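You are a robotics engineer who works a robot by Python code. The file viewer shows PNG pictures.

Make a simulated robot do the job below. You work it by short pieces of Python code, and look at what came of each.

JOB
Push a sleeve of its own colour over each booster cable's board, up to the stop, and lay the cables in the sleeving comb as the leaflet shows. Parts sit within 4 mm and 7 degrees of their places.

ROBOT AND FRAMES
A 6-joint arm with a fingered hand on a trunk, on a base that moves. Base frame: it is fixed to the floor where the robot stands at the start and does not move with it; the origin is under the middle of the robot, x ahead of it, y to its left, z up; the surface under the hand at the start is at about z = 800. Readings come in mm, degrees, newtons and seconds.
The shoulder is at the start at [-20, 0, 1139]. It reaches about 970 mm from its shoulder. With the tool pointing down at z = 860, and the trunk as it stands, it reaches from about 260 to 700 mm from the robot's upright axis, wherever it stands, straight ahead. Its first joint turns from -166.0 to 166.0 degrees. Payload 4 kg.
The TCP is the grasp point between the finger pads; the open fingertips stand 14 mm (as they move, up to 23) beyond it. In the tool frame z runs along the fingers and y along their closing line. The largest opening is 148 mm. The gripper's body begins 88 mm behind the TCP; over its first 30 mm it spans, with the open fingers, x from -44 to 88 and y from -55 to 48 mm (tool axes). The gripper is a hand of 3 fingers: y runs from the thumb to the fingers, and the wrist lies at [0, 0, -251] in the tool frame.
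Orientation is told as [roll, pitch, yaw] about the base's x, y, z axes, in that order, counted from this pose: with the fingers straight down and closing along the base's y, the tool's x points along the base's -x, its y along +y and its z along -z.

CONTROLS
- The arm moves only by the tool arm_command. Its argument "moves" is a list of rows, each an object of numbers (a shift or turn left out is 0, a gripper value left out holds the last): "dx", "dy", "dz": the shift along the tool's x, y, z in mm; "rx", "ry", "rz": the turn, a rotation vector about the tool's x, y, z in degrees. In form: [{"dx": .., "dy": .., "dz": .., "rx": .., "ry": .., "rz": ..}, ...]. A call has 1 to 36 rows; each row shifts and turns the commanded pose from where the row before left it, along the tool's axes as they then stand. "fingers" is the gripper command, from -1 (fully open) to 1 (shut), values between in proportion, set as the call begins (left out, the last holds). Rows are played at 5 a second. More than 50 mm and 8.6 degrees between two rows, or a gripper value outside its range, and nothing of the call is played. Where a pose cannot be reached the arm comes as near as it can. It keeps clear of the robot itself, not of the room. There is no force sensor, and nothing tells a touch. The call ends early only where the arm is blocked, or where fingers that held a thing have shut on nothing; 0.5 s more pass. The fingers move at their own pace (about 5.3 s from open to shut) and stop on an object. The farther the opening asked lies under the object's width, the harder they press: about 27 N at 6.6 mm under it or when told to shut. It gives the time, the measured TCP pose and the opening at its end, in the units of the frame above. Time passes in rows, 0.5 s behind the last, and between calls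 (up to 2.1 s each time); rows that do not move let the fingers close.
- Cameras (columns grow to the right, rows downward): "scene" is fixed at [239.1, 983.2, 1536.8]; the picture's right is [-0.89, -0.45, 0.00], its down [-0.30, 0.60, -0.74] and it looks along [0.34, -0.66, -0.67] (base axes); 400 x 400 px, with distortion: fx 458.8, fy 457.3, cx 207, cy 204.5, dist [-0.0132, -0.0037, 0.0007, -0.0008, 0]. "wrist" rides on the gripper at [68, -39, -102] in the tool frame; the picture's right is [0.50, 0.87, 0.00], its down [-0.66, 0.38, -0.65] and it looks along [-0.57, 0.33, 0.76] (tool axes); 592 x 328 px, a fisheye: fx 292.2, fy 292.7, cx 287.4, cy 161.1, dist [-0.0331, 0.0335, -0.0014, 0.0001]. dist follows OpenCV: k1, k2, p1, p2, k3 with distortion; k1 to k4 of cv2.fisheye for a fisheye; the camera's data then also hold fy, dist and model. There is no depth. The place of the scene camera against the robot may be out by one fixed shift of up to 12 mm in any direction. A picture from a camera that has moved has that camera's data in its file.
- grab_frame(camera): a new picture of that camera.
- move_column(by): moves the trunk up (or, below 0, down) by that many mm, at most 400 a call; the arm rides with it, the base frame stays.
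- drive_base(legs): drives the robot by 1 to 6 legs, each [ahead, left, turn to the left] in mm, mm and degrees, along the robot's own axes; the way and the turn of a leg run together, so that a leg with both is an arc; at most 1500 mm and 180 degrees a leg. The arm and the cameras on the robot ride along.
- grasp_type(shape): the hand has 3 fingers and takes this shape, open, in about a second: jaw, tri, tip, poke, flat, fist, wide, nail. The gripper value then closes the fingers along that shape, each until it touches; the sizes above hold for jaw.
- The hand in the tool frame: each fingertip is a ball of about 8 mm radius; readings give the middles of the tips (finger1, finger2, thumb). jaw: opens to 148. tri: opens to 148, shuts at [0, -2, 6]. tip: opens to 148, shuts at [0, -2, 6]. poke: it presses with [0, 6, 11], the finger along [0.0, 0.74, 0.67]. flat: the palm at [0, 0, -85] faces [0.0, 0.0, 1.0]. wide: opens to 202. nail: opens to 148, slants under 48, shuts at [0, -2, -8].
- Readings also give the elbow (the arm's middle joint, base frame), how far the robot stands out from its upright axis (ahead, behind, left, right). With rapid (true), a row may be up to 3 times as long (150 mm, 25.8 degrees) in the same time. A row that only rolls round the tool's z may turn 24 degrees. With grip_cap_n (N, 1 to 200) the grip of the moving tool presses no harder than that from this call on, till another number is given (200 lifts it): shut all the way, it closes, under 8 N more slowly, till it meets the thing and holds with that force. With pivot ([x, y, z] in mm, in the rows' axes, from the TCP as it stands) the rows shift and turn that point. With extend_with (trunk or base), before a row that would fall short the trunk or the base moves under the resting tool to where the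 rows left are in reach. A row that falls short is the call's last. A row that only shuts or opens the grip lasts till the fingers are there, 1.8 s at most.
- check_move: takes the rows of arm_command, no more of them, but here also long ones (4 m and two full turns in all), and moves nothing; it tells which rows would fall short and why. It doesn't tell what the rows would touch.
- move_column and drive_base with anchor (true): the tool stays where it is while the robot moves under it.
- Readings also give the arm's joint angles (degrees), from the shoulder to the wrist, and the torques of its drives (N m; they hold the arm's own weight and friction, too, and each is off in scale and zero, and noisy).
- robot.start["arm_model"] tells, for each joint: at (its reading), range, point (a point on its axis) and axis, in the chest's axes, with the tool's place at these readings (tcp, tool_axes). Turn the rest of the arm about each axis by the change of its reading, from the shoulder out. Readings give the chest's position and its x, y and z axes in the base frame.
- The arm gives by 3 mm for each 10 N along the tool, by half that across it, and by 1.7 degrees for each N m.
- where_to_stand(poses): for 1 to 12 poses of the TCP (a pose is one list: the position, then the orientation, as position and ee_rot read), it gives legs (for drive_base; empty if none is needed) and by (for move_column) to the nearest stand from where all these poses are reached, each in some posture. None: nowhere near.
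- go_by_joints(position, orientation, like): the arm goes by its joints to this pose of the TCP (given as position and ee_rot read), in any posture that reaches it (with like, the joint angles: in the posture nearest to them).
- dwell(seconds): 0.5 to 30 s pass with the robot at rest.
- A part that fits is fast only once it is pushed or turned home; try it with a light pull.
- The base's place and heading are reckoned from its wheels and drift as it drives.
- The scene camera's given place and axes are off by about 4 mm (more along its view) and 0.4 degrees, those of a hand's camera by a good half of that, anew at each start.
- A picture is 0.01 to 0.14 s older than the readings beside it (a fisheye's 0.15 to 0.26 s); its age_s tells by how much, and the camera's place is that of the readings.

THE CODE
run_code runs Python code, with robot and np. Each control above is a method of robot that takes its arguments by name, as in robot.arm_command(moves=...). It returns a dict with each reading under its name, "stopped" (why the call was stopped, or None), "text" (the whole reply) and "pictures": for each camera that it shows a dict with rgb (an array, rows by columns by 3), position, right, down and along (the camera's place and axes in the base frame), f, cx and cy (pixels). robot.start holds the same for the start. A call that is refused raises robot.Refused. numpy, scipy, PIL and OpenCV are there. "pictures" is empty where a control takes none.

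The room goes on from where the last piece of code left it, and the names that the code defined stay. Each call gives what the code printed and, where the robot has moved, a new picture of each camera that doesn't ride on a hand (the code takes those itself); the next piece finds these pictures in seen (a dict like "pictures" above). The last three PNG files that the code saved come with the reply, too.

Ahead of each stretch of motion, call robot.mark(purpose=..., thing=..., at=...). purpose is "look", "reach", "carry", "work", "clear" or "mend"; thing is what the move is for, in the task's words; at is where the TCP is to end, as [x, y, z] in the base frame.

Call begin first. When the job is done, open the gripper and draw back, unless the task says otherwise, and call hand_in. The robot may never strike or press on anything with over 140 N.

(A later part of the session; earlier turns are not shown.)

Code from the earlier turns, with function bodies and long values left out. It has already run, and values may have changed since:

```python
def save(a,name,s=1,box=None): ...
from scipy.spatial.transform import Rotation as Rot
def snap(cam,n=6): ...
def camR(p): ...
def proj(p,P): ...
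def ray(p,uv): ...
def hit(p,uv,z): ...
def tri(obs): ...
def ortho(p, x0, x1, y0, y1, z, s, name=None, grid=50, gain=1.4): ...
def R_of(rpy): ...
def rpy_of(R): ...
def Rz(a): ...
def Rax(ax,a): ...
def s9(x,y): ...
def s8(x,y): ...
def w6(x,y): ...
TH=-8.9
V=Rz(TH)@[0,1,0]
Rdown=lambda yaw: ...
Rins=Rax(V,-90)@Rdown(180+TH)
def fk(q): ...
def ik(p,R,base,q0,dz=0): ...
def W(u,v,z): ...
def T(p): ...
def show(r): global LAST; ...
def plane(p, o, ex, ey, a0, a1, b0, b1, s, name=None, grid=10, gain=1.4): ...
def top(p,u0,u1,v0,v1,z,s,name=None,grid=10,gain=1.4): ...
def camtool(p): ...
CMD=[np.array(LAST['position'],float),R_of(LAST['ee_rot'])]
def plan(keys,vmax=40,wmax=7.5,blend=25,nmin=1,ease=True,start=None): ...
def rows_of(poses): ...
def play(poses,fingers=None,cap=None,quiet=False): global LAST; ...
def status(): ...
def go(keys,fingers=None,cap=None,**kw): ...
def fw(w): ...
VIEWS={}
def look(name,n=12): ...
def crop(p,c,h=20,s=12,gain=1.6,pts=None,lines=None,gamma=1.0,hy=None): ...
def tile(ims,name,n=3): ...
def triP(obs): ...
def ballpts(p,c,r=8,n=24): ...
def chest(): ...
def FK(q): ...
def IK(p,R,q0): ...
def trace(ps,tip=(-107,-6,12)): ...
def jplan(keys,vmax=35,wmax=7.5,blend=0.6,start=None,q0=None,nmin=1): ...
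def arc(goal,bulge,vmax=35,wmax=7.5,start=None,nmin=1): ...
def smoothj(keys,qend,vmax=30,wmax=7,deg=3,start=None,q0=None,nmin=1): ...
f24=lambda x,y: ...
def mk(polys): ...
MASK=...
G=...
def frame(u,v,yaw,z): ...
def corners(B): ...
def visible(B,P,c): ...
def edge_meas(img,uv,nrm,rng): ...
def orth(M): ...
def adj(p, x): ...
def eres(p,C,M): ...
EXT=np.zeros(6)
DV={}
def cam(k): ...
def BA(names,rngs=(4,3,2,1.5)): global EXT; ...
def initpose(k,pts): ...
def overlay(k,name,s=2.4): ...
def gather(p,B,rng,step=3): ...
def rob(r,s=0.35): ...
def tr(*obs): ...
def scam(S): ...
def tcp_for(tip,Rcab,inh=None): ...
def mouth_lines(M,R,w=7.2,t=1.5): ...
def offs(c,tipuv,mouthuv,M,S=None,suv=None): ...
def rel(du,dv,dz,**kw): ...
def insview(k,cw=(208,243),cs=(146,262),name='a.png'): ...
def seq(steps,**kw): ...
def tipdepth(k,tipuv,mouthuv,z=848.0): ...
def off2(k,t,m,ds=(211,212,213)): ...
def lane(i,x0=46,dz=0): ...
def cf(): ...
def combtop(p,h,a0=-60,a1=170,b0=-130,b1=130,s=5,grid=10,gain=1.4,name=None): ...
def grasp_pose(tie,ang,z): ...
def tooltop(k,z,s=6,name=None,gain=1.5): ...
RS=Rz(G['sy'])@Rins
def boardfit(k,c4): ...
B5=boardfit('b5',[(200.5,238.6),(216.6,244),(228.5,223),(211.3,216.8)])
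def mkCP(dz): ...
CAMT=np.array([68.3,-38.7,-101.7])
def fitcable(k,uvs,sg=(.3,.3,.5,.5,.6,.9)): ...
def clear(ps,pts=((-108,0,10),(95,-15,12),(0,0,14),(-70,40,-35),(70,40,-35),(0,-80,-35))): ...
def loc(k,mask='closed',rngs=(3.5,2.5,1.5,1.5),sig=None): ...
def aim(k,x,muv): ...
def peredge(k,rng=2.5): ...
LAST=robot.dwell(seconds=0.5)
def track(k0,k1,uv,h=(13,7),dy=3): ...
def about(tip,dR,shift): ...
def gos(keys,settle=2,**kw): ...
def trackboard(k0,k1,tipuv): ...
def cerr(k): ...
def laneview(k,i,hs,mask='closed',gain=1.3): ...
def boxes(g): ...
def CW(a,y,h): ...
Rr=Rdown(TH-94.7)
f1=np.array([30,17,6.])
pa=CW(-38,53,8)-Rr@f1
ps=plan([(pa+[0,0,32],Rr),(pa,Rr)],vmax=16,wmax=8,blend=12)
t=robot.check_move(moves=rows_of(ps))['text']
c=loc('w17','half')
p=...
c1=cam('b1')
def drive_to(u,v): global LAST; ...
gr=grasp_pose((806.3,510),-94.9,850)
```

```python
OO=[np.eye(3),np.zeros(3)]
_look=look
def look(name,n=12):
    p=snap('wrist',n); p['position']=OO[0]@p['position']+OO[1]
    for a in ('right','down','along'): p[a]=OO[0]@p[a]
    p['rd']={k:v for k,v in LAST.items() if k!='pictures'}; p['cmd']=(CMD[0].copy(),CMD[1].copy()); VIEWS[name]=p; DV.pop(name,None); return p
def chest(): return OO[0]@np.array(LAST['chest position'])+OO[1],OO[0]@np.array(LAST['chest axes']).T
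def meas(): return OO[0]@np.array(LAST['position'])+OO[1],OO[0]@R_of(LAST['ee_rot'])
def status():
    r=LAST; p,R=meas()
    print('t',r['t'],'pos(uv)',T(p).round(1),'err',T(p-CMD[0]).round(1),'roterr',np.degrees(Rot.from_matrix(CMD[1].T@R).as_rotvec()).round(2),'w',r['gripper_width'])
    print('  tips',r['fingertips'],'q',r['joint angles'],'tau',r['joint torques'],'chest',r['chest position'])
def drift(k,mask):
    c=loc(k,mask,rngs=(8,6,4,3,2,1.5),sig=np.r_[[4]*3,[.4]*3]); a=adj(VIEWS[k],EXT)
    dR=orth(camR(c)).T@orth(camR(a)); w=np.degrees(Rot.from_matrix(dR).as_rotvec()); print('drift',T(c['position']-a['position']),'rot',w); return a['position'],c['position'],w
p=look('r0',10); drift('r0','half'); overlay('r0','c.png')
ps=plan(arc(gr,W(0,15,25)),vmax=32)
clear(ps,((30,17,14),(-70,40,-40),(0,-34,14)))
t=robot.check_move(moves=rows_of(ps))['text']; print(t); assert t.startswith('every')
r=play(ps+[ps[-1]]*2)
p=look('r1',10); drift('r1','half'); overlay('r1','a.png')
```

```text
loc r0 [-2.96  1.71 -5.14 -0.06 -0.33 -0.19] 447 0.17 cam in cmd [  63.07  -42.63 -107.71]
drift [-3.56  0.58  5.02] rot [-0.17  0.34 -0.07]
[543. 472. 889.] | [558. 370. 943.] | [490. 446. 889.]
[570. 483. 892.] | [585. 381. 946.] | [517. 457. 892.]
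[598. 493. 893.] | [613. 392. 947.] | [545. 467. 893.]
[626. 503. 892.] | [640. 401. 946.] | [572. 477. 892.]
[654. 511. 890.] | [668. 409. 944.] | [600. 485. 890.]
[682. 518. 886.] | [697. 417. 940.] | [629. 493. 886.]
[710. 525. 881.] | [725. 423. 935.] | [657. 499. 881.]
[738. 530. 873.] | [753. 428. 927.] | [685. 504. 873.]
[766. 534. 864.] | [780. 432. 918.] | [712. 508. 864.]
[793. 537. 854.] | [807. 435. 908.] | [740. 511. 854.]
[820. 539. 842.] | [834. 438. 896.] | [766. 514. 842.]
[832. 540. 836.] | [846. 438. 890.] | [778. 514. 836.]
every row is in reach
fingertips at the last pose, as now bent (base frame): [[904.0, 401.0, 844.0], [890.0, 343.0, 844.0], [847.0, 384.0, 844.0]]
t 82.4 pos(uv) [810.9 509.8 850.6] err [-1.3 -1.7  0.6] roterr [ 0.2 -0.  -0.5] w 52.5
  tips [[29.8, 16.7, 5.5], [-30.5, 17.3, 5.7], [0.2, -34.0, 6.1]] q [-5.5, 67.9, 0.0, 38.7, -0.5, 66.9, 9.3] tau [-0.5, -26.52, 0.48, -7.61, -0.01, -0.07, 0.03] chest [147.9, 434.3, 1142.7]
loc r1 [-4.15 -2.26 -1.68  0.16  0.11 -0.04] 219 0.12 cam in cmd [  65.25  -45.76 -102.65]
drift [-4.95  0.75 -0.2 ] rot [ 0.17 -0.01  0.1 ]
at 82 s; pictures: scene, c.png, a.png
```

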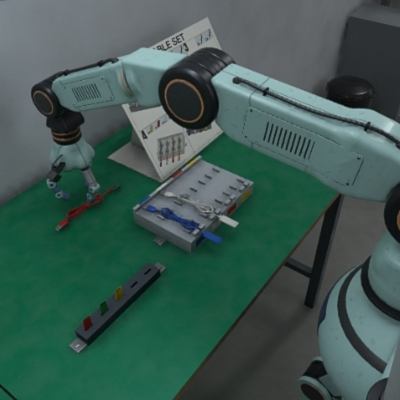

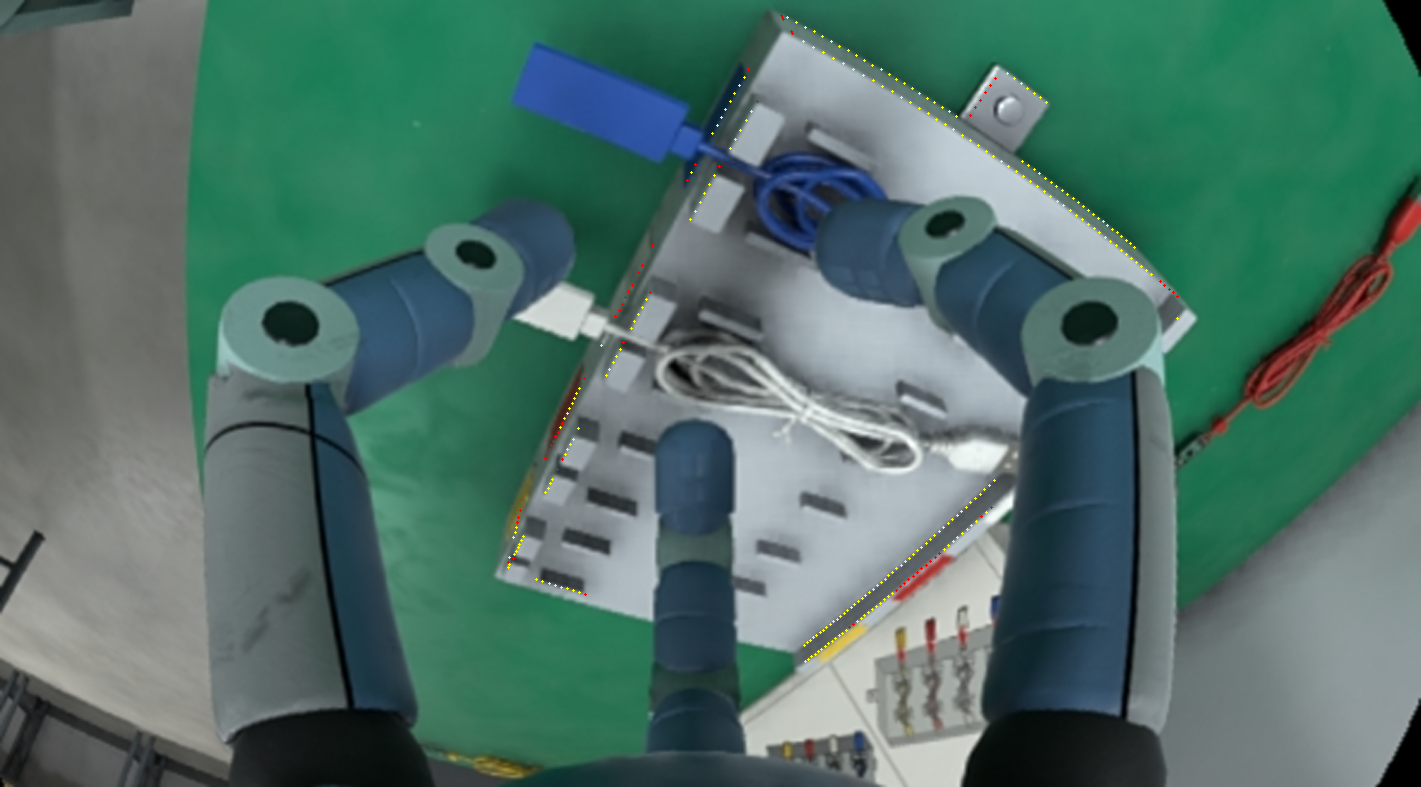

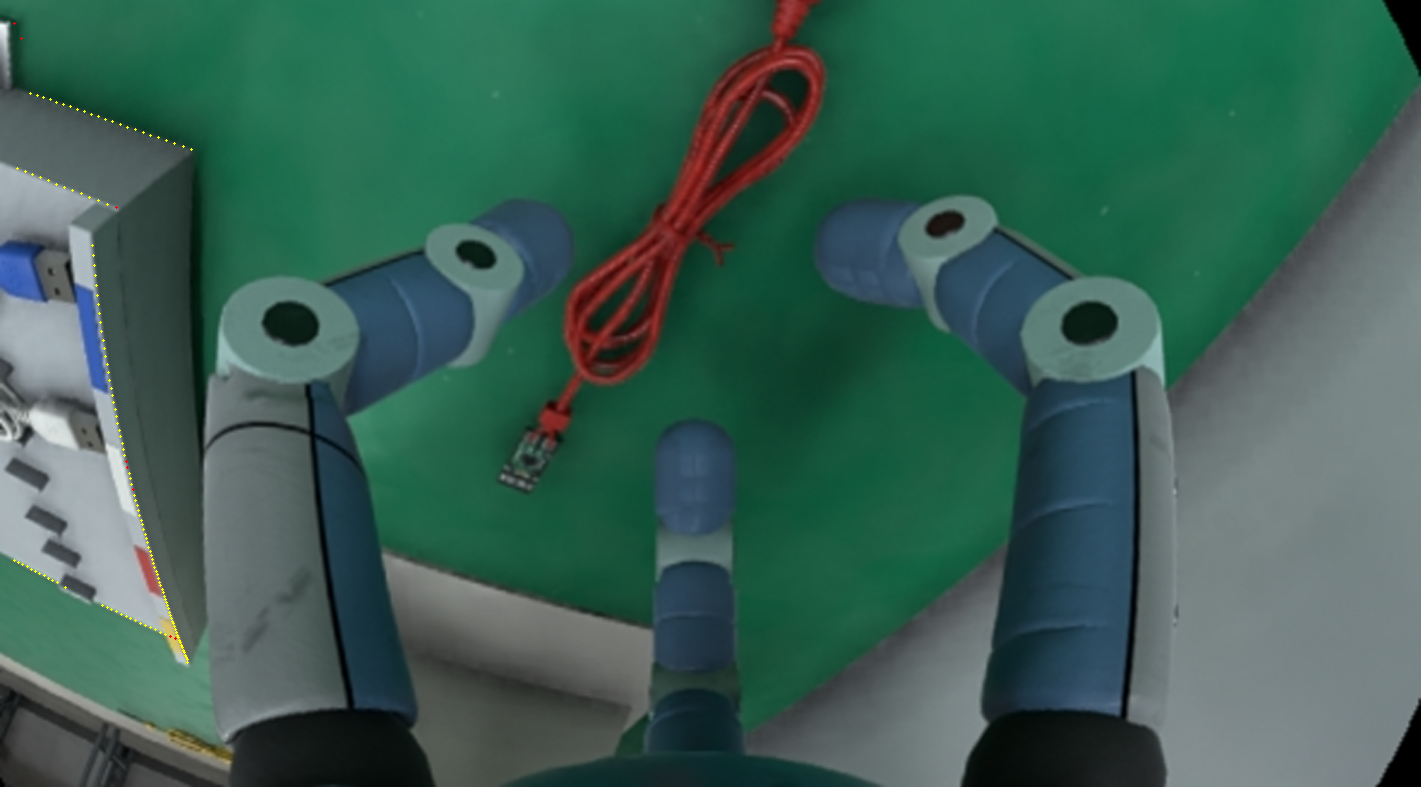

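```python
DV['r0']=np.r_[orth(camR(VIEWS['r0']))@W(-5.5,0.7,0),0,0,0]
c=loc('r0','half',rngs=(3,2,1.5),sig=np.r_[[6]*3,[.3]*3]); a=adj(VIEWS['r0'],EXT)
print(T(c['position']-a['position']),np.degrees(Rot.from_matrix(orth(camR(c)).T@orth(camR(a))).as_rotvec()),cerr('r0'),cerr('r1'))
def rerr(k): return np.degrees(Rot.from_matrix(orth(camR(cam(k))).T@CAMR@VIEWS[k]['cmd'][1].T).as_rotvec())
CAMR=Rot.from_matrix([orth(camR(cam(k)))@VIEWS[k]['cmd'][1] for k in ('b10','b11','w4','w8','w9','b15','b17','w14','w2')]).mean().as_matrix()
print(rerr('r0'),rerr('r1'),rerr('w17'))
tile([tooltop('r1',806.5,gain=1.5),tooltop('w1',806.5,gain=1.2),tooltop('b2',806.5)],'b.png',1)
overlay('r0','c.png')
```

```text
loc r0 [-5.46 -2.36 -0.81 -0.11 -0.16 -0.1 ] 367 0.12 cam in cmd [  62.05  -44.92 -101.78]
[-5.92 -0.26 -0.91] [-0.16  0.15 -0.03] [-6.7  -5.73  0.08] [-7.3  -2.43  0.95]
[-0.04  0.36  0.16] [0.26 0.22 0.56] [0.06 0.14 0.31]
at 82 s; pictures: b.png, c.png
```

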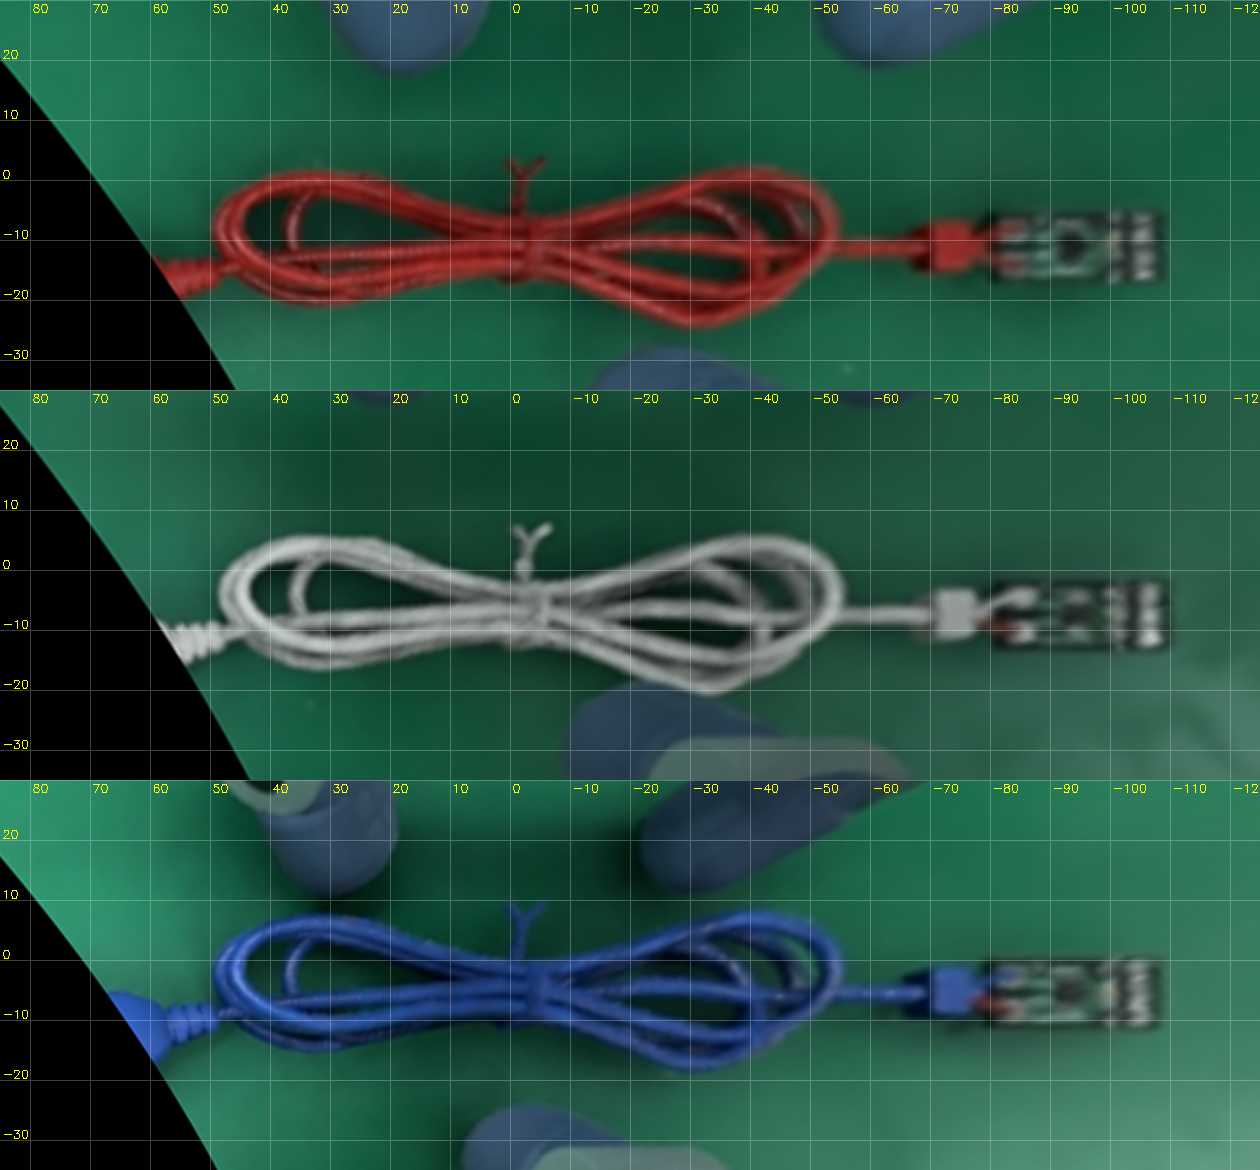

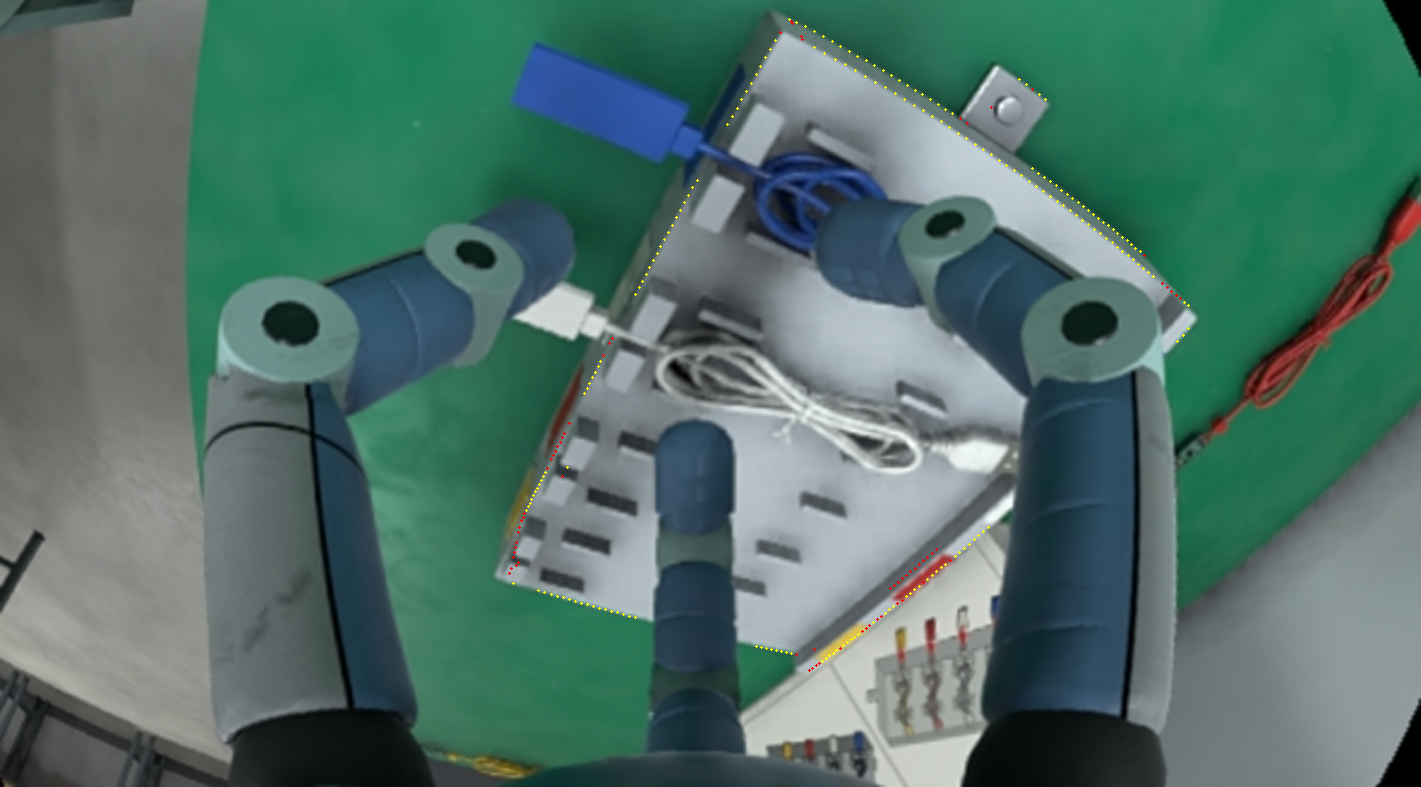

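```python
import io,contextlib
def mloc(k,mask,span=6,step=3,sig=np.r_[[5]*3,[.25]*3]):
    best=None; B=boxes(G); C=corners(B)
    for du in np.arange(-span,span+1,step):
        for dv in np.arange(-span,span+1,step):
            DV[k]=np.r_[orth(camR(VIEWS[k]))@W(du,dv,0),0,0,0]
            with contextlib.redirect_stdout(io.StringIO()): c=loc(k,mask,rngs=(3,2,1.5),sig=sig)
            M=gather(c,B,2,2); sc=(np.abs(eres(c,C,M))<0.5).sum()-3*abs(c['position'][2]-adj(VIEWS[k],EXT)['position'][2])
            if best is None or sc>best[0]: best=(sc,DV[k].copy())
    DV[k]=best[1]; c=cam(k); a=adj(VIEWS[k],EXT)
    print(k,'score',best[0],'drift',T(c['position']-a['position']),np.degrees(Rot.from_matrix(orth(camR(c)).T@orth(camR(a))).as_rotvec()),'cerr',cerr(k),'rerr',rerr(k)); return c
mloc('r0','half'); overlay('r0','c.png')
DV['r1']=np.zeros(6); print(cerr('r1'),rerr('r1'))
def handtop(k,z=806.5,s=6,gain=1.5):
    c=cam(k); R=orth(camR(c)).T@CAMR; pc=c['position']-R@CAMT; print(k,'tcp',T(pc)); yaw=np.degrees(np.arctan2(-R[0,1],R[1,1])); R=Rdown(yaw)
    return plane(c,[pc[0],pc[1],z],R[:,1],R[:,0],-35,30,-125,85,s,None,10,gain)
tile([handtop('r1'),handtop('w2',gain=1.2),handtop('b2')],'b.png',1)
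```

```text
r0 score 479.00840224752244 drift [-0.29 -0.69 -0.33] [-0.07 -0.15  0.01] cerr [-1.07 -6.17  0.66] rerr [0.05 0.06 0.2 ]
[-2.34 -3.19  1.14] [0.1  0.24 0.46]
r1 tcp [809.94 508.69 850.93]
w2 tcp [406.57 253.36 815.33]
b2 tcp [404.02 626.32 817.08]
at 82 s; pictures: c.png, b.png
```

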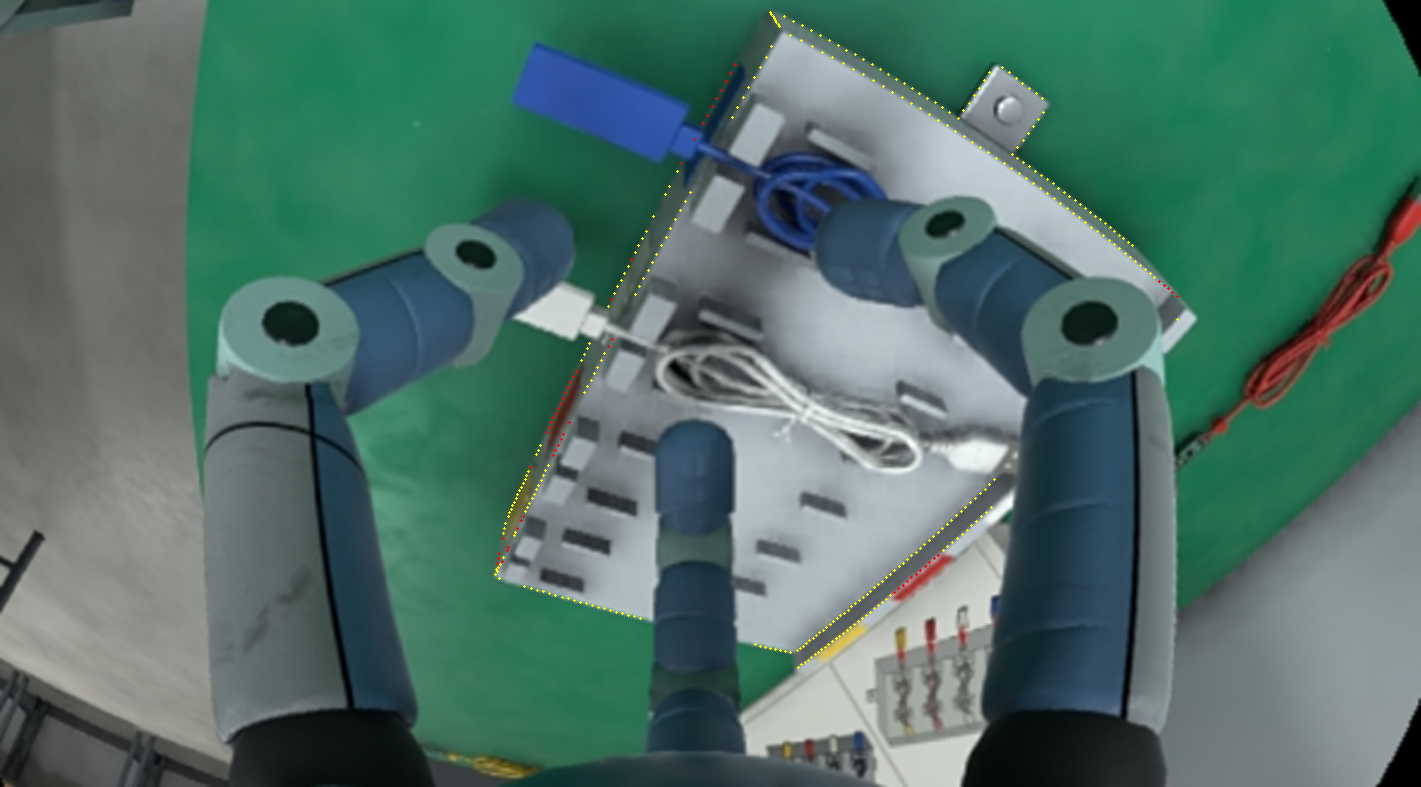

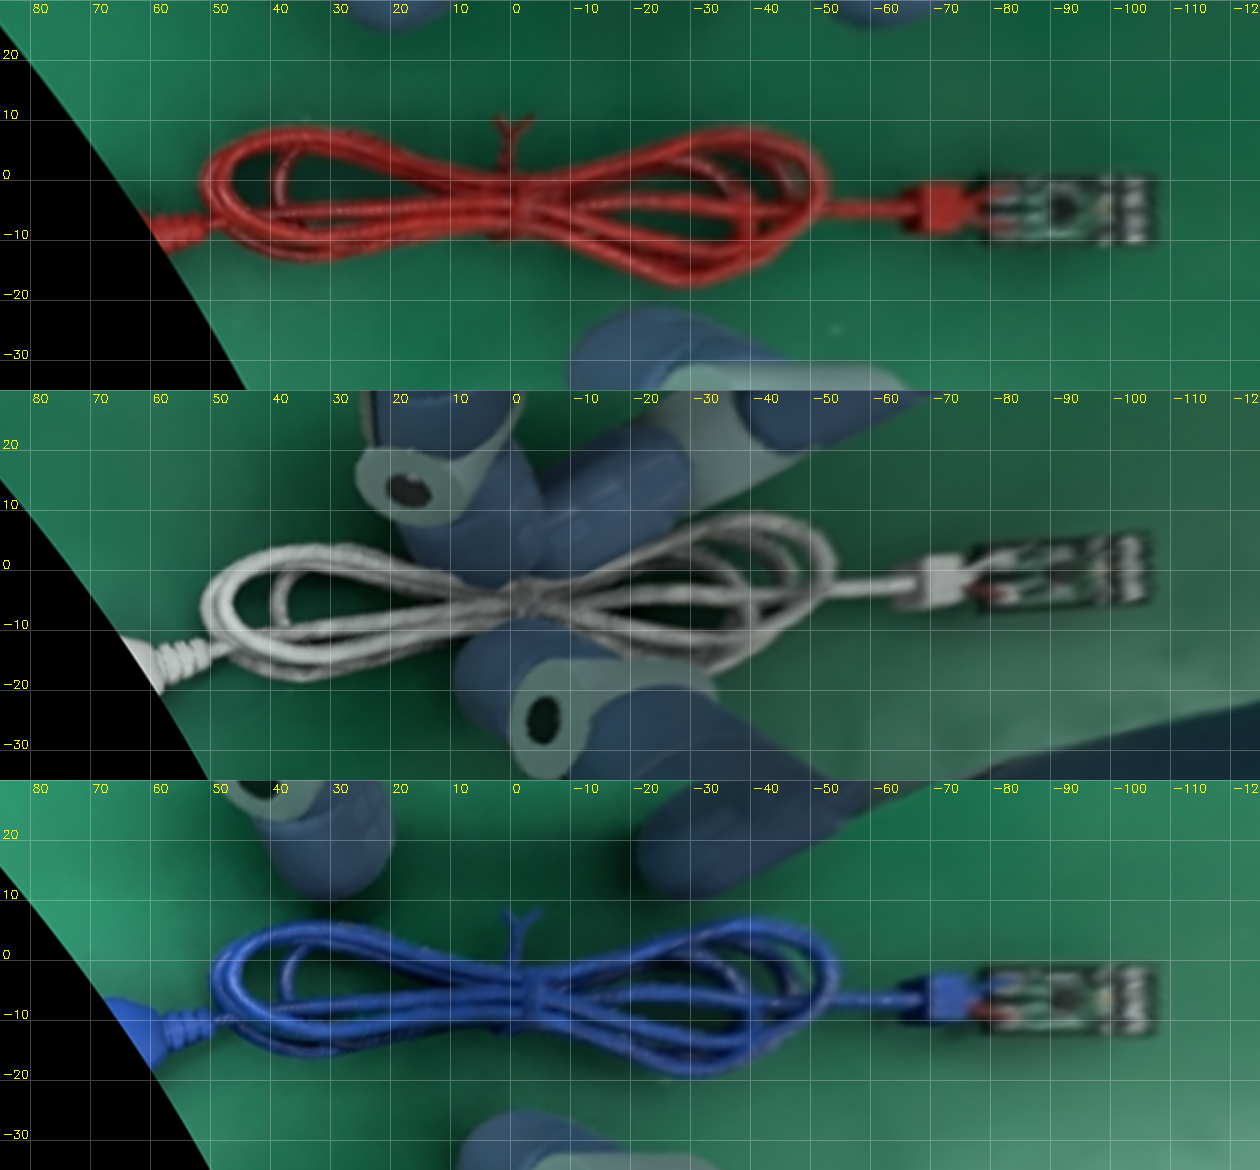

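```python
OO[1]=W(-0.3,-0.7,0)
CMD[0]=CMD[0]+W(-2.2,-4.3,0); CMD[1]=Rz(0.2)@CMD[1]
g=(CMD[0]+CMD[1]@[1.5,1.6,0],Rz(-0.4)@CMD[1]); g[0][2]=814.6
r=go([g],vmax=14)
r=play([g]*3,fingers=1,cap=25)
p=look('r2',8); p['mask']=MASK['closed']
tile([crop(VIEWS[k],(280,135),95,4,hy=135,gain=1.4) for k in ('b4','r2')],'a.png',2)
tile([crop(VIEWS[k],cc,20,9,gain=g_,gamma=.8) for k,g_ in (('r2',1.6),) for cc in [(215,228),(274,133),(325,28)]],'b.png',3)
```

```text
t 83.6 pos(uv) [813.2 508.9 815. ] err [1.5 0.3 0.4] roterr [ 0.1  0.1 -0.2] w 52.5
  tips [[29.8, 16.7, 5.5], [-30.5, 17.3, 5.7], [0.2, -34.0, 6.1]] q [-5.4, 72.6, 0.0, 34.4, -0.5, 66.3, 9.7] tau [-1.1, -26.97, 0.39, -7.41, -0.03, -0.07, 0.08] chest [148.1, 434.2, 1142.7]
t 86.7 pos(uv) [812.9 509.2 814.8] err [1.2 0.6 0.2] roterr [ 0.1  0.1 -0.2] w 9.6
  tips [[3.8, 4.2, 5.3], [-5.1, 5.2, 5.0], [0.6, -15.7, 4.8]] q [-5.4, 72.6, 0.0, 34.6, -0.5, 66.2, 9.7] tau [-0.46, -27.07, 0.37, -7.19, 0.0, -0.1, 0.0] chest [148.0, 434.3, 1142.7]
at 87 s; pictures: scene, a.png, b.png
```

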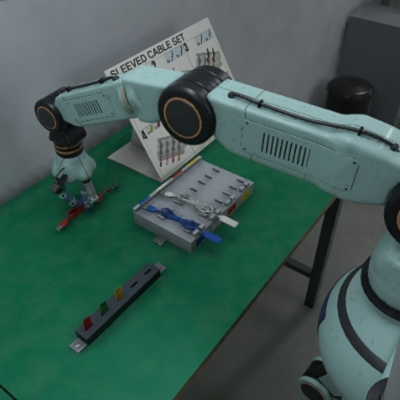

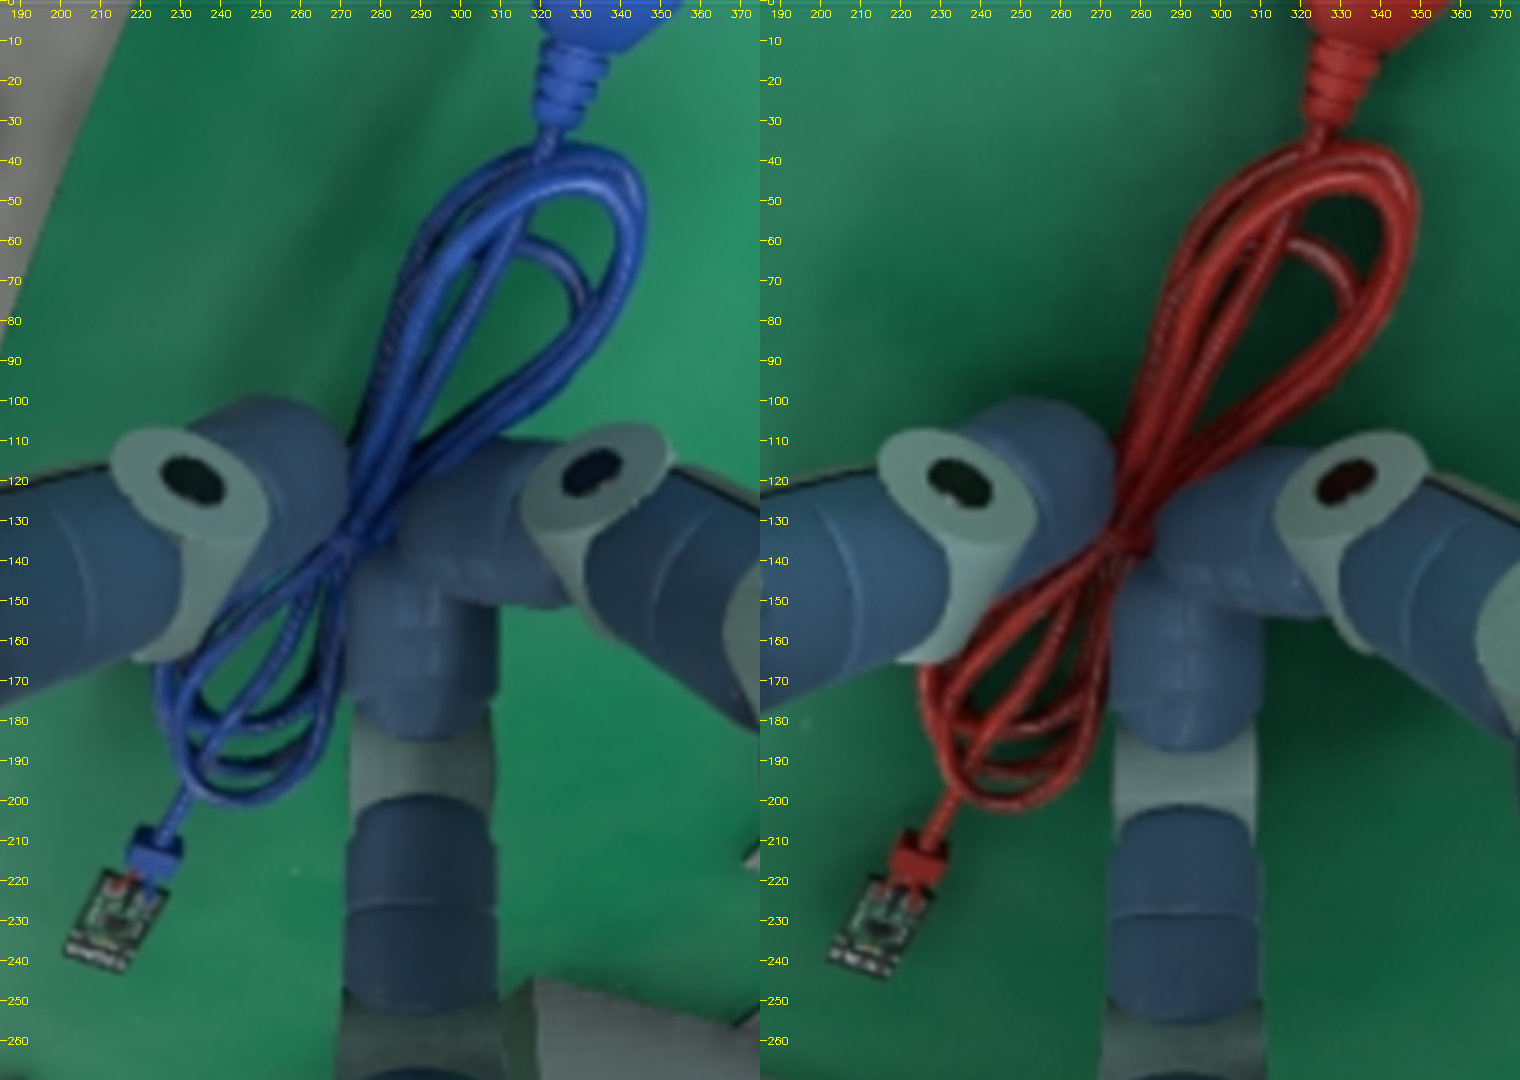

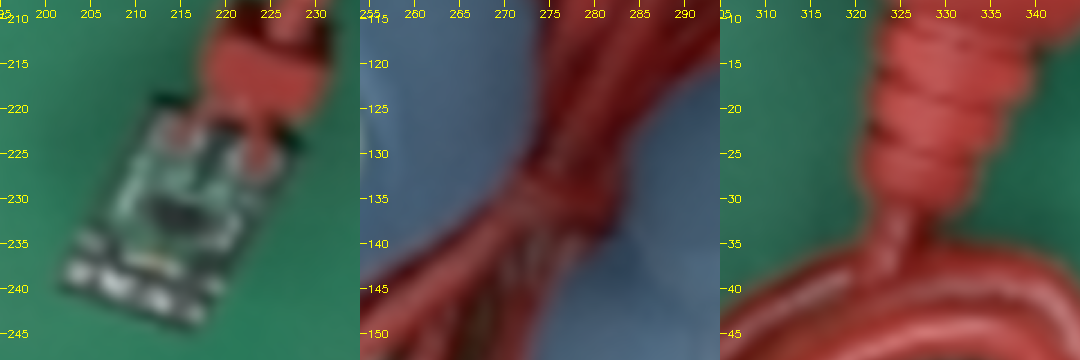

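```python
x=fitcable('r2',[(201,240.3),(217,245.4),(229.3,224.3),(212,218.3),(326.3,30),(276.5,136)])
INH=x.copy(); INH[5]-=0.2; INH[1]+=0.8
MR=W(544.2,746.1,848)
pre=tcp_for(MR+[0,0,18],RS)
up=(CMD[0]+[0,0,45],CMD[1])
ps=plan([up],vmax=15)[:-1]; up=ps[-1]
ps+=smoothj(arc(pre,W(15,15,45),start=up),[-57,53,0,129,56,-98,92],start=up)
ps+=[(pre[0]-[0,0,d],pre[1]) for d in (6,10,12,12,12)]
trace(ps,(-108,-2,9)); t=robot.check_move(moves=rows_of(ps))['text']; print(t)
```

```text
r2 in tool [-107.24   -1.07    8.07    0.5    -0.02   -2.5 ] tip [803.25 401.81 808.68] range 210.43 res [-0.4 -0.   0.2 -0.1  0.5 -0.3  0.2  0.6  0.5  0.3 -1.6 -0.8  0.2 -0.  -0.5]
[811.67 508.57 819.79] tip [800.07 401.18 810.79] usb [805.17 604.53 807.79] wrist [ 811.67  508.57 1070.79] [-5.44 71.73  0.   35.63 -0.7  65.91 10.01]
[811.67 508.57 831.33] tip [800.07 401.18 822.33] usb [805.17 604.53 819.33] wrist [ 811.67  508.57 1082.33] [-5.45 70.42  0.   36.41 -0.7  66.43 10.01]
[811.67 508.57 842.87] tip [800.07 401.18 833.87] usb [805.17 604.53 830.87] wrist [ 811.67  508.57 1093.87] [-5.46 69.19  0.   37.04 -0.7  67.04 10.01]
[811.67 508.57 854.41] tip [800.07 401.18 845.41] usb [805.17 604.53 842.41] wrist [ 811.67  508.57 1105.41] [-5.48 68.03  0.   37.51 -0.69 67.73 10.02]
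[810.37 514.99 858.79] tip [797.58 407.99 847.1 ] usb [805.3  611.28 848.9 ] wrist [ 805.83  509.25 1109.68] [-5.57 65.8   0.   41.48  0.63 64.85 10.32]
[804.84 528.38 869.18] tip [788.88 422.59 851.76] usb [803.49 625.14 863.84] wrist [ 789.76  510.85 1119.12] [-5.83 60.85  0.   50.3   3.53 58.38 11.09]
[796.16 540.79 880.28] tip [776.28 436.7  857.51] usb [799.38 637.65 879.21] wrist [ 769.4   513.33 1128.34] [-6.21 55.9   0.   59.13  6.31 51.71 12.18]
[784.93 552.57 891.85] tip [760.35 450.72 864.07] usb [793.62 649.06 894.77] wrist [ 744.76  517.55 1137.12] [-6.81 50.96  0.   67.95  8.88 44.66 13.83]
[771.69 564.18 903.66] tip [741.76 465.24 871.03] usb [786.79 659.68 910.45] wrist [ 715.82  524.29 1145.09] [-7.74 46.06  0.   76.78 11.09 36.99 16.35]
[757.15 576.17 915.46] tip [721.53 481.01 877.73] usb [779.43 669.86 926.4 ] wrist [ 682.74  534.17 1151.47] [-9.12 41.29  0.   85.55 12.77 28.46 20.08]
[743.41 588.09 926.07] tip [702.87 497.34 882.84] usb [772.46 679.24 941.61] wrist [ 649.19  546.07 1154.89] [-10.88  37.21   0.    93.44  13.65  19.64  24.81]
[731.22 600.03 935.18] tip [687.31 514.07 885.85] usb [765.82 688.12 956.09] wrist [ 617.22  558.46 1154.9 ] [-12.85  34.     0.   100.27  13.79  10.81  30.14]
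[720.12 612.25 943.01] tip [674.64 531.4  886.93] usb [758.66 696.93 970.18] wrist [ 587.03  570.31 1151.65] [-14.93  31.61   0.   106.22  13.42   1.99  35.74]
[709.29 624.77 949.74] tip [664.02 549.32 886.44] usb [750.09 705.77 983.92] wrist [ 558.45  580.95 1145.52] [-17.04  29.94   0.   111.51  12.78  -6.84  41.33]
[697.93 637.36 955.52] tip [654.37 567.64 884.87] usb [739.46 714.4  997.16] wrist [ 531.12  590.09 1137.02] [-19.12  28.91   0.   116.3   12.13 -15.66  46.72]
[685.53 649.63 960.48] tip [644.76 586.07 882.71] usb [ 726.59  722.33 1009.69] wrist [ 504.72  597.79 1126.68] [-21.18  28.45   0.   120.69  11.68 -24.49  51.79]
[671.92 661.1  964.77] tip [634.62 604.22 880.37] usb [ 711.67  728.99 1021.38] wrist [ 479.02  604.39 1115.01] [-23.26  28.52   0.   124.74  11.65 -33.31  56.52]
[657.32 671.37 968.54] tip [623.83 621.71 878.2 ] usb [ 695.3   733.85 1032.16] wrist [ 453.9   610.51 1102.4 ] [-25.45  29.1    0.   128.42  12.26 -42.13  60.93]
[642.22 680.2  971.9 ] tip [612.69 638.3  876.39] usb [ 678.2   736.65 1041.99] wrist [ 429.4   617.05 1089.05] [-27.87  30.23   0.   131.65  13.79 -50.96  65.11]
[627.23 687.76 974.83] tip [601.85 654.09 874.97] usb [ 661.11  737.47 1050.82] wrist [ 405.6   625.39 1074.8 ] [-30.72  31.99   0.   134.26  16.56 -59.78  69.19]
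[612.74 694.88 977.11] tip [591.99 669.9  873.7 ] usb [ 644.25  737.09 1058.47] wrist [ 382.45  637.69 1058.97] [-34.31  34.53   0.   135.96  21.09 -68.61  73.42]
[598.71 703.1  978.23] tip [583.5  686.96 872.13] usb [ 627.27  737.18 1064.36] wrist [ 360.17  656.41 1040.83] [-38.9   37.98   0.   136.26  27.8  -77.07  77.96]
[584.49 713.23 977.79] tip [575.59 705.13 870.07] usb [ 609.34  739.47 1067.73] wrist [ 339.47  680.72 1021.47] [-44.1   41.94   0.   135.01  36.02 -84.2   82.51]
[567.82 724.79 976.14] tip [565.86 723.64 867.77] usb [ 588.13  743.86 1068.98] wrist [ 318.7   707.78 1001.68] [-49.51  46.03   0.   132.69  44.84 -89.99  86.94]
[547.08 736.2  974.01] tip [552.6  740.85 865.86] usb [ 562.03  749.   1068.91] wrist [296.22 734.44 982.01] [-54.86  50.05   0.   129.87  53.67 -94.89  91.18]
[536.02 740.94 973.11] tip [545.17 747.84 865.32] usb [ 548.22  751.22 1068.71] wrist [285.07 745.85 973.09] [-57.25  51.85   0.   128.54  57.64 -96.98  93.07]
[536.02 740.94 967.11] tip [545.17 747.84 859.32] usb [ 548.22  751.22 1062.71] wrist [285.07 745.85 967.09] [-57.16  52.86   0.   128.05  57.6  -97.25  93.51]
[536.02 740.94 963.11] tip [545.17 747.84 855.32] usb [ 548.22  751.22 1058.71] wrist [285.07 745.85 963.09] [-57.09  53.54   0.   127.71  57.57 -97.43  93.79]
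[536.02 740.94 961.11] tip [545.17 747.84 853.32] usb [ 548.22  751.22 1056.71] wrist [285.07 745.85 961.09] [-57.06  53.87   0.   127.54  57.56 -97.52  93.93]
[536.02 740.94 961.11] tip [545.17 747.84 853.32] usb [ 548.22  751.22 1056.71] wrist [285.07 745.85 961.09] [-57.06  53.87   0.   127.54  57.56 -97.52  93.93]
[536.02 740.94 961.11] tip [545.17 747.84 853.32] usb [ 548.22  751.22 1056.71] wrist [285.07 745.85 961.09] [-57.06  53.87   0.   127.54  57.56 -97.52  93.93]
every row is in reach
fingertips at the last pose, as now bent (base frame): [[650.0, 644.0, 965.0], [650.0, 644.0, 956.0], [653.0, 664.0, 962.0]]
at 87 s; pictures: scene
```

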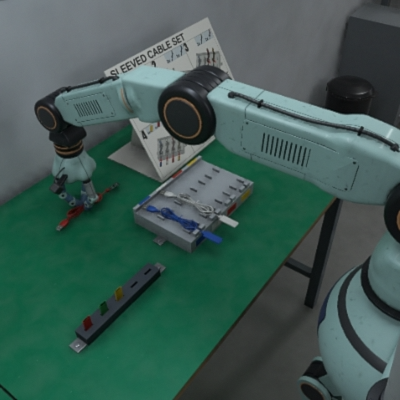

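```python
robot.mark(purpose='carry',thing='red booster cable',at=ps[-1][0].tolist())
r=play(ps)
c,S=insview('r3',cw=(208,243),cs=(87,317))
tile([crop(VIEWS[k],cc,20,9,gain=g_,gamma=.8) for k,g_ in (('b5',2),('r3',2)) for cc in [(215,228),(274,133),(325,28)]],'b.png',3)
overlay('r3','c.png'); print(cerr('r3'),rerr('r3'))
```

```text
t 93.0 pos(uv) [537.1 740.8 960.3] err [ 1.  -0.2 -0.8] roterr [ 0.11 -0.31  0.09] w 9.8
  tips [[3.8, 4.2, 5.3], [-5.1, 5.2, 5.0], [0.6, -15.7, 4.8]] q [-57.0, 53.9, 0.0, 127.7, 57.2, -97.3, 94.1] tau [-2.04, -18.99, 0.59, -1.3, -0.04, -1.2, 0.04] chest [148.0, 434.3, 1142.7]
loc r3 [-0.73  0.47  0.61 -0.05 -0.03  0.08] 420 0.13 cam in cmd [ 65.89 -38.79 -99.35]
cam [ 437.38  778.52 1028.75]
[ 2.35  0.16 -2.4 ] [0.18 0.41 0.26]
at 93 s; pictures: scene, a.png, b.png, c.png
```

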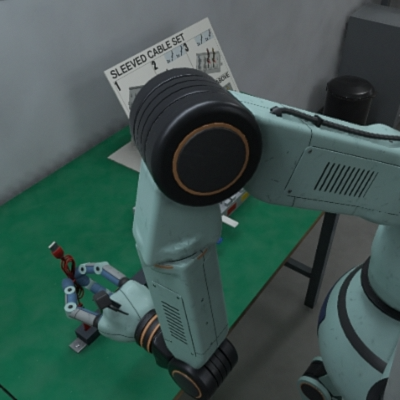

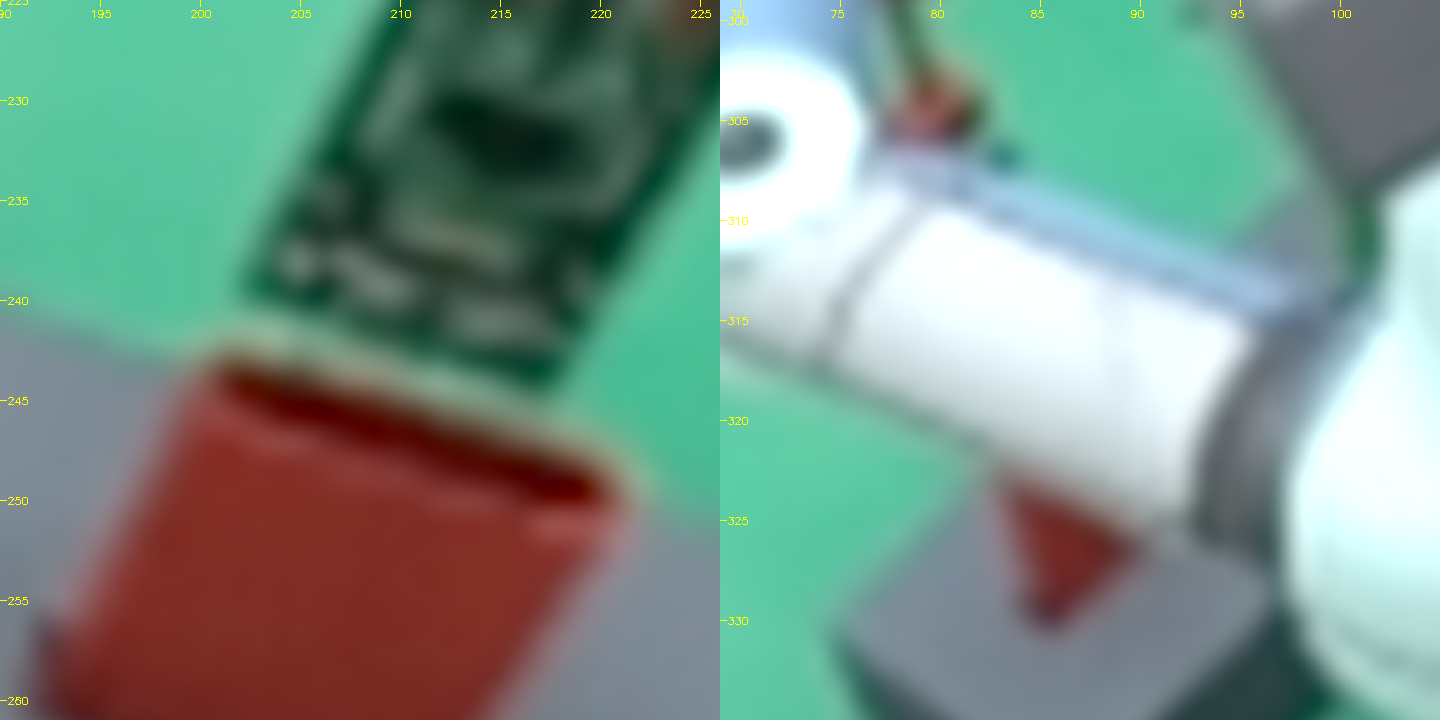

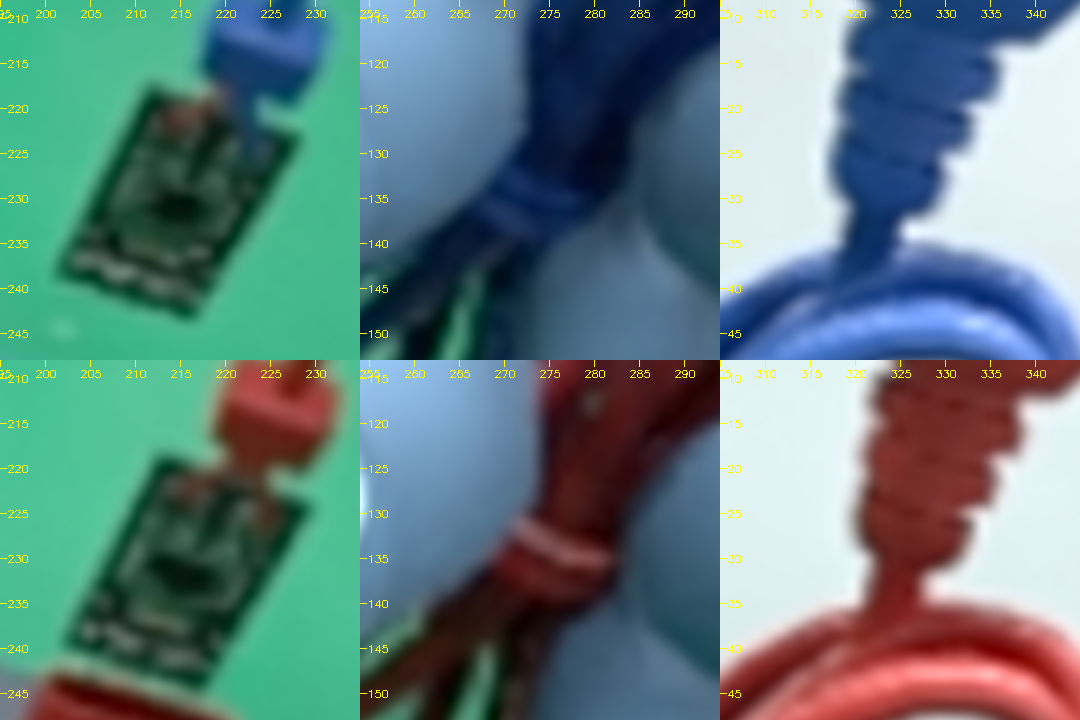

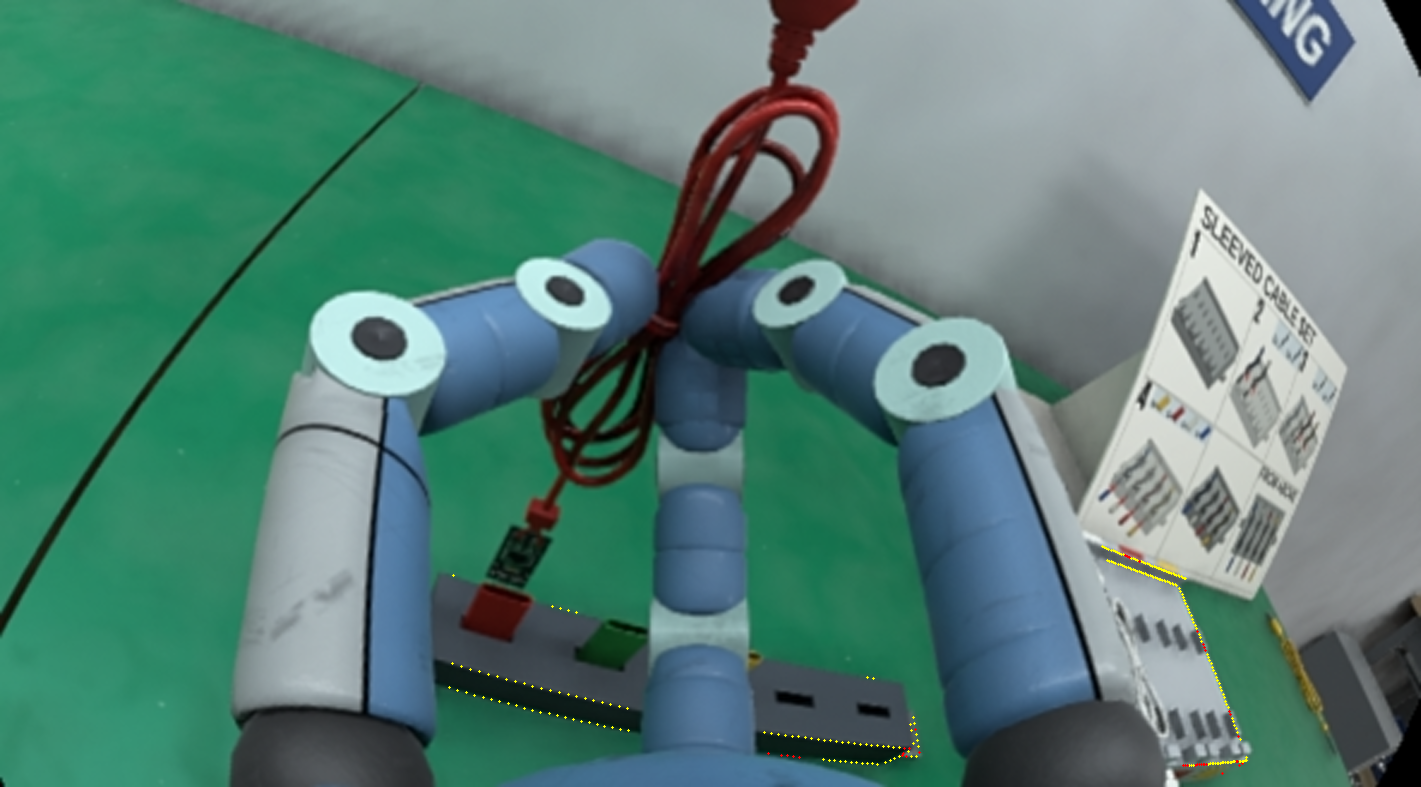

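```python
R3=boardfit('r3',[(201.5,240),(217.2,245),(229.8,224),(212.4,218)]); print(R3)
x=fitcable('r3',list(R3)+[(325.4,29.3),(275.5,135.8)])
tip,M=aim('r3',x,(210.3,246.4))
print(trackboard('b5','r3',B5[:2].mean(0)))
print('red mouth',tr(('W1',(383.3,174.8)),('b1',(540.7,52.7)),('b4',(579,80.3)),('b5',(26.6,174.8))))
print('red mouth',tr(('b4',(579,80.3)),('b5',(26.6,174.8)),('r3',(210.3,246.4))))
peredge('r3')
```

```text
[[200.57 241.88]
 [216.34 246.53]
 [230.09 224.1 ]
 [212.72 218.11]]
r3 in tool [-108.9    -2.37    5.99    1.09   -1.88   -1.96] tip [544.52 748.48 850.05] range 210.51 res [ 0.1 -1.2  1.5 -0.2 -1.3  0.9 -1.4  2.1  0.4  0.7 -0.2 -2.4  0.4 -0.6 -0.4]
mouth [544.21 746.69 848.  ] tip-mouth [0.31 1.79 2.05]
[209.59 242.1 ]
red mouth (array([544.42, 746.48, 847.42]), [array([ 0. , -0.2]), array([ 0.9, -0.1]), array([-0.7,  0.3]), array([0.1, 0. ])])
red mouth (array([544.4 , 746.68, 847.6 ]), [array([-0.3,  0.2]), array([-0.2, -0.2]), array([-0.1,  0. ])])
(0, 0, 2) 59 0.0 0.67 [273.63 304.34   0.18  -0.98]
(0, 0, 4) 9 0.25 0.17 [373.5  314.65   0.44   0.9 ]
(0, 4, 5) 5 -2.38 0.05 [381.3  302.61   0.99  -0.16]
(0, 4, 6) 70 0.0 0.27 [290.93 297.88   0.17  -0.98]
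(0, 5, 7) 12 0.0 0.09 [255.38 257.15   0.25  -0.97]
(1, 4, 5) 10 -0.38 0.84 [381.58 305.67   0.99  -0.16]
(1, 4, 6) 6 -0.69 0.72 [378.09 313.81   0.07  -1.  ]
(2, 0, 4) 6 1.0 0.57 [512.68 318.58   0.46   0.89]
(2, 4, 5) 71 0.0 0.52 [503.77 275.32   0.93  -0.37]
(2, 4, 6) 43 0.25 0.52 [506.74 317.87  -0.08  -1.  ]
(3, 0, 2) 58 0.0 0.09 [476.2  238.48   0.34  -0.94]
(3, 4, 6) 54 -0.12 0.15 [479.11 235.04   0.36  -0.93]
at 93 s; pictures: none, as the robot has not moved
```

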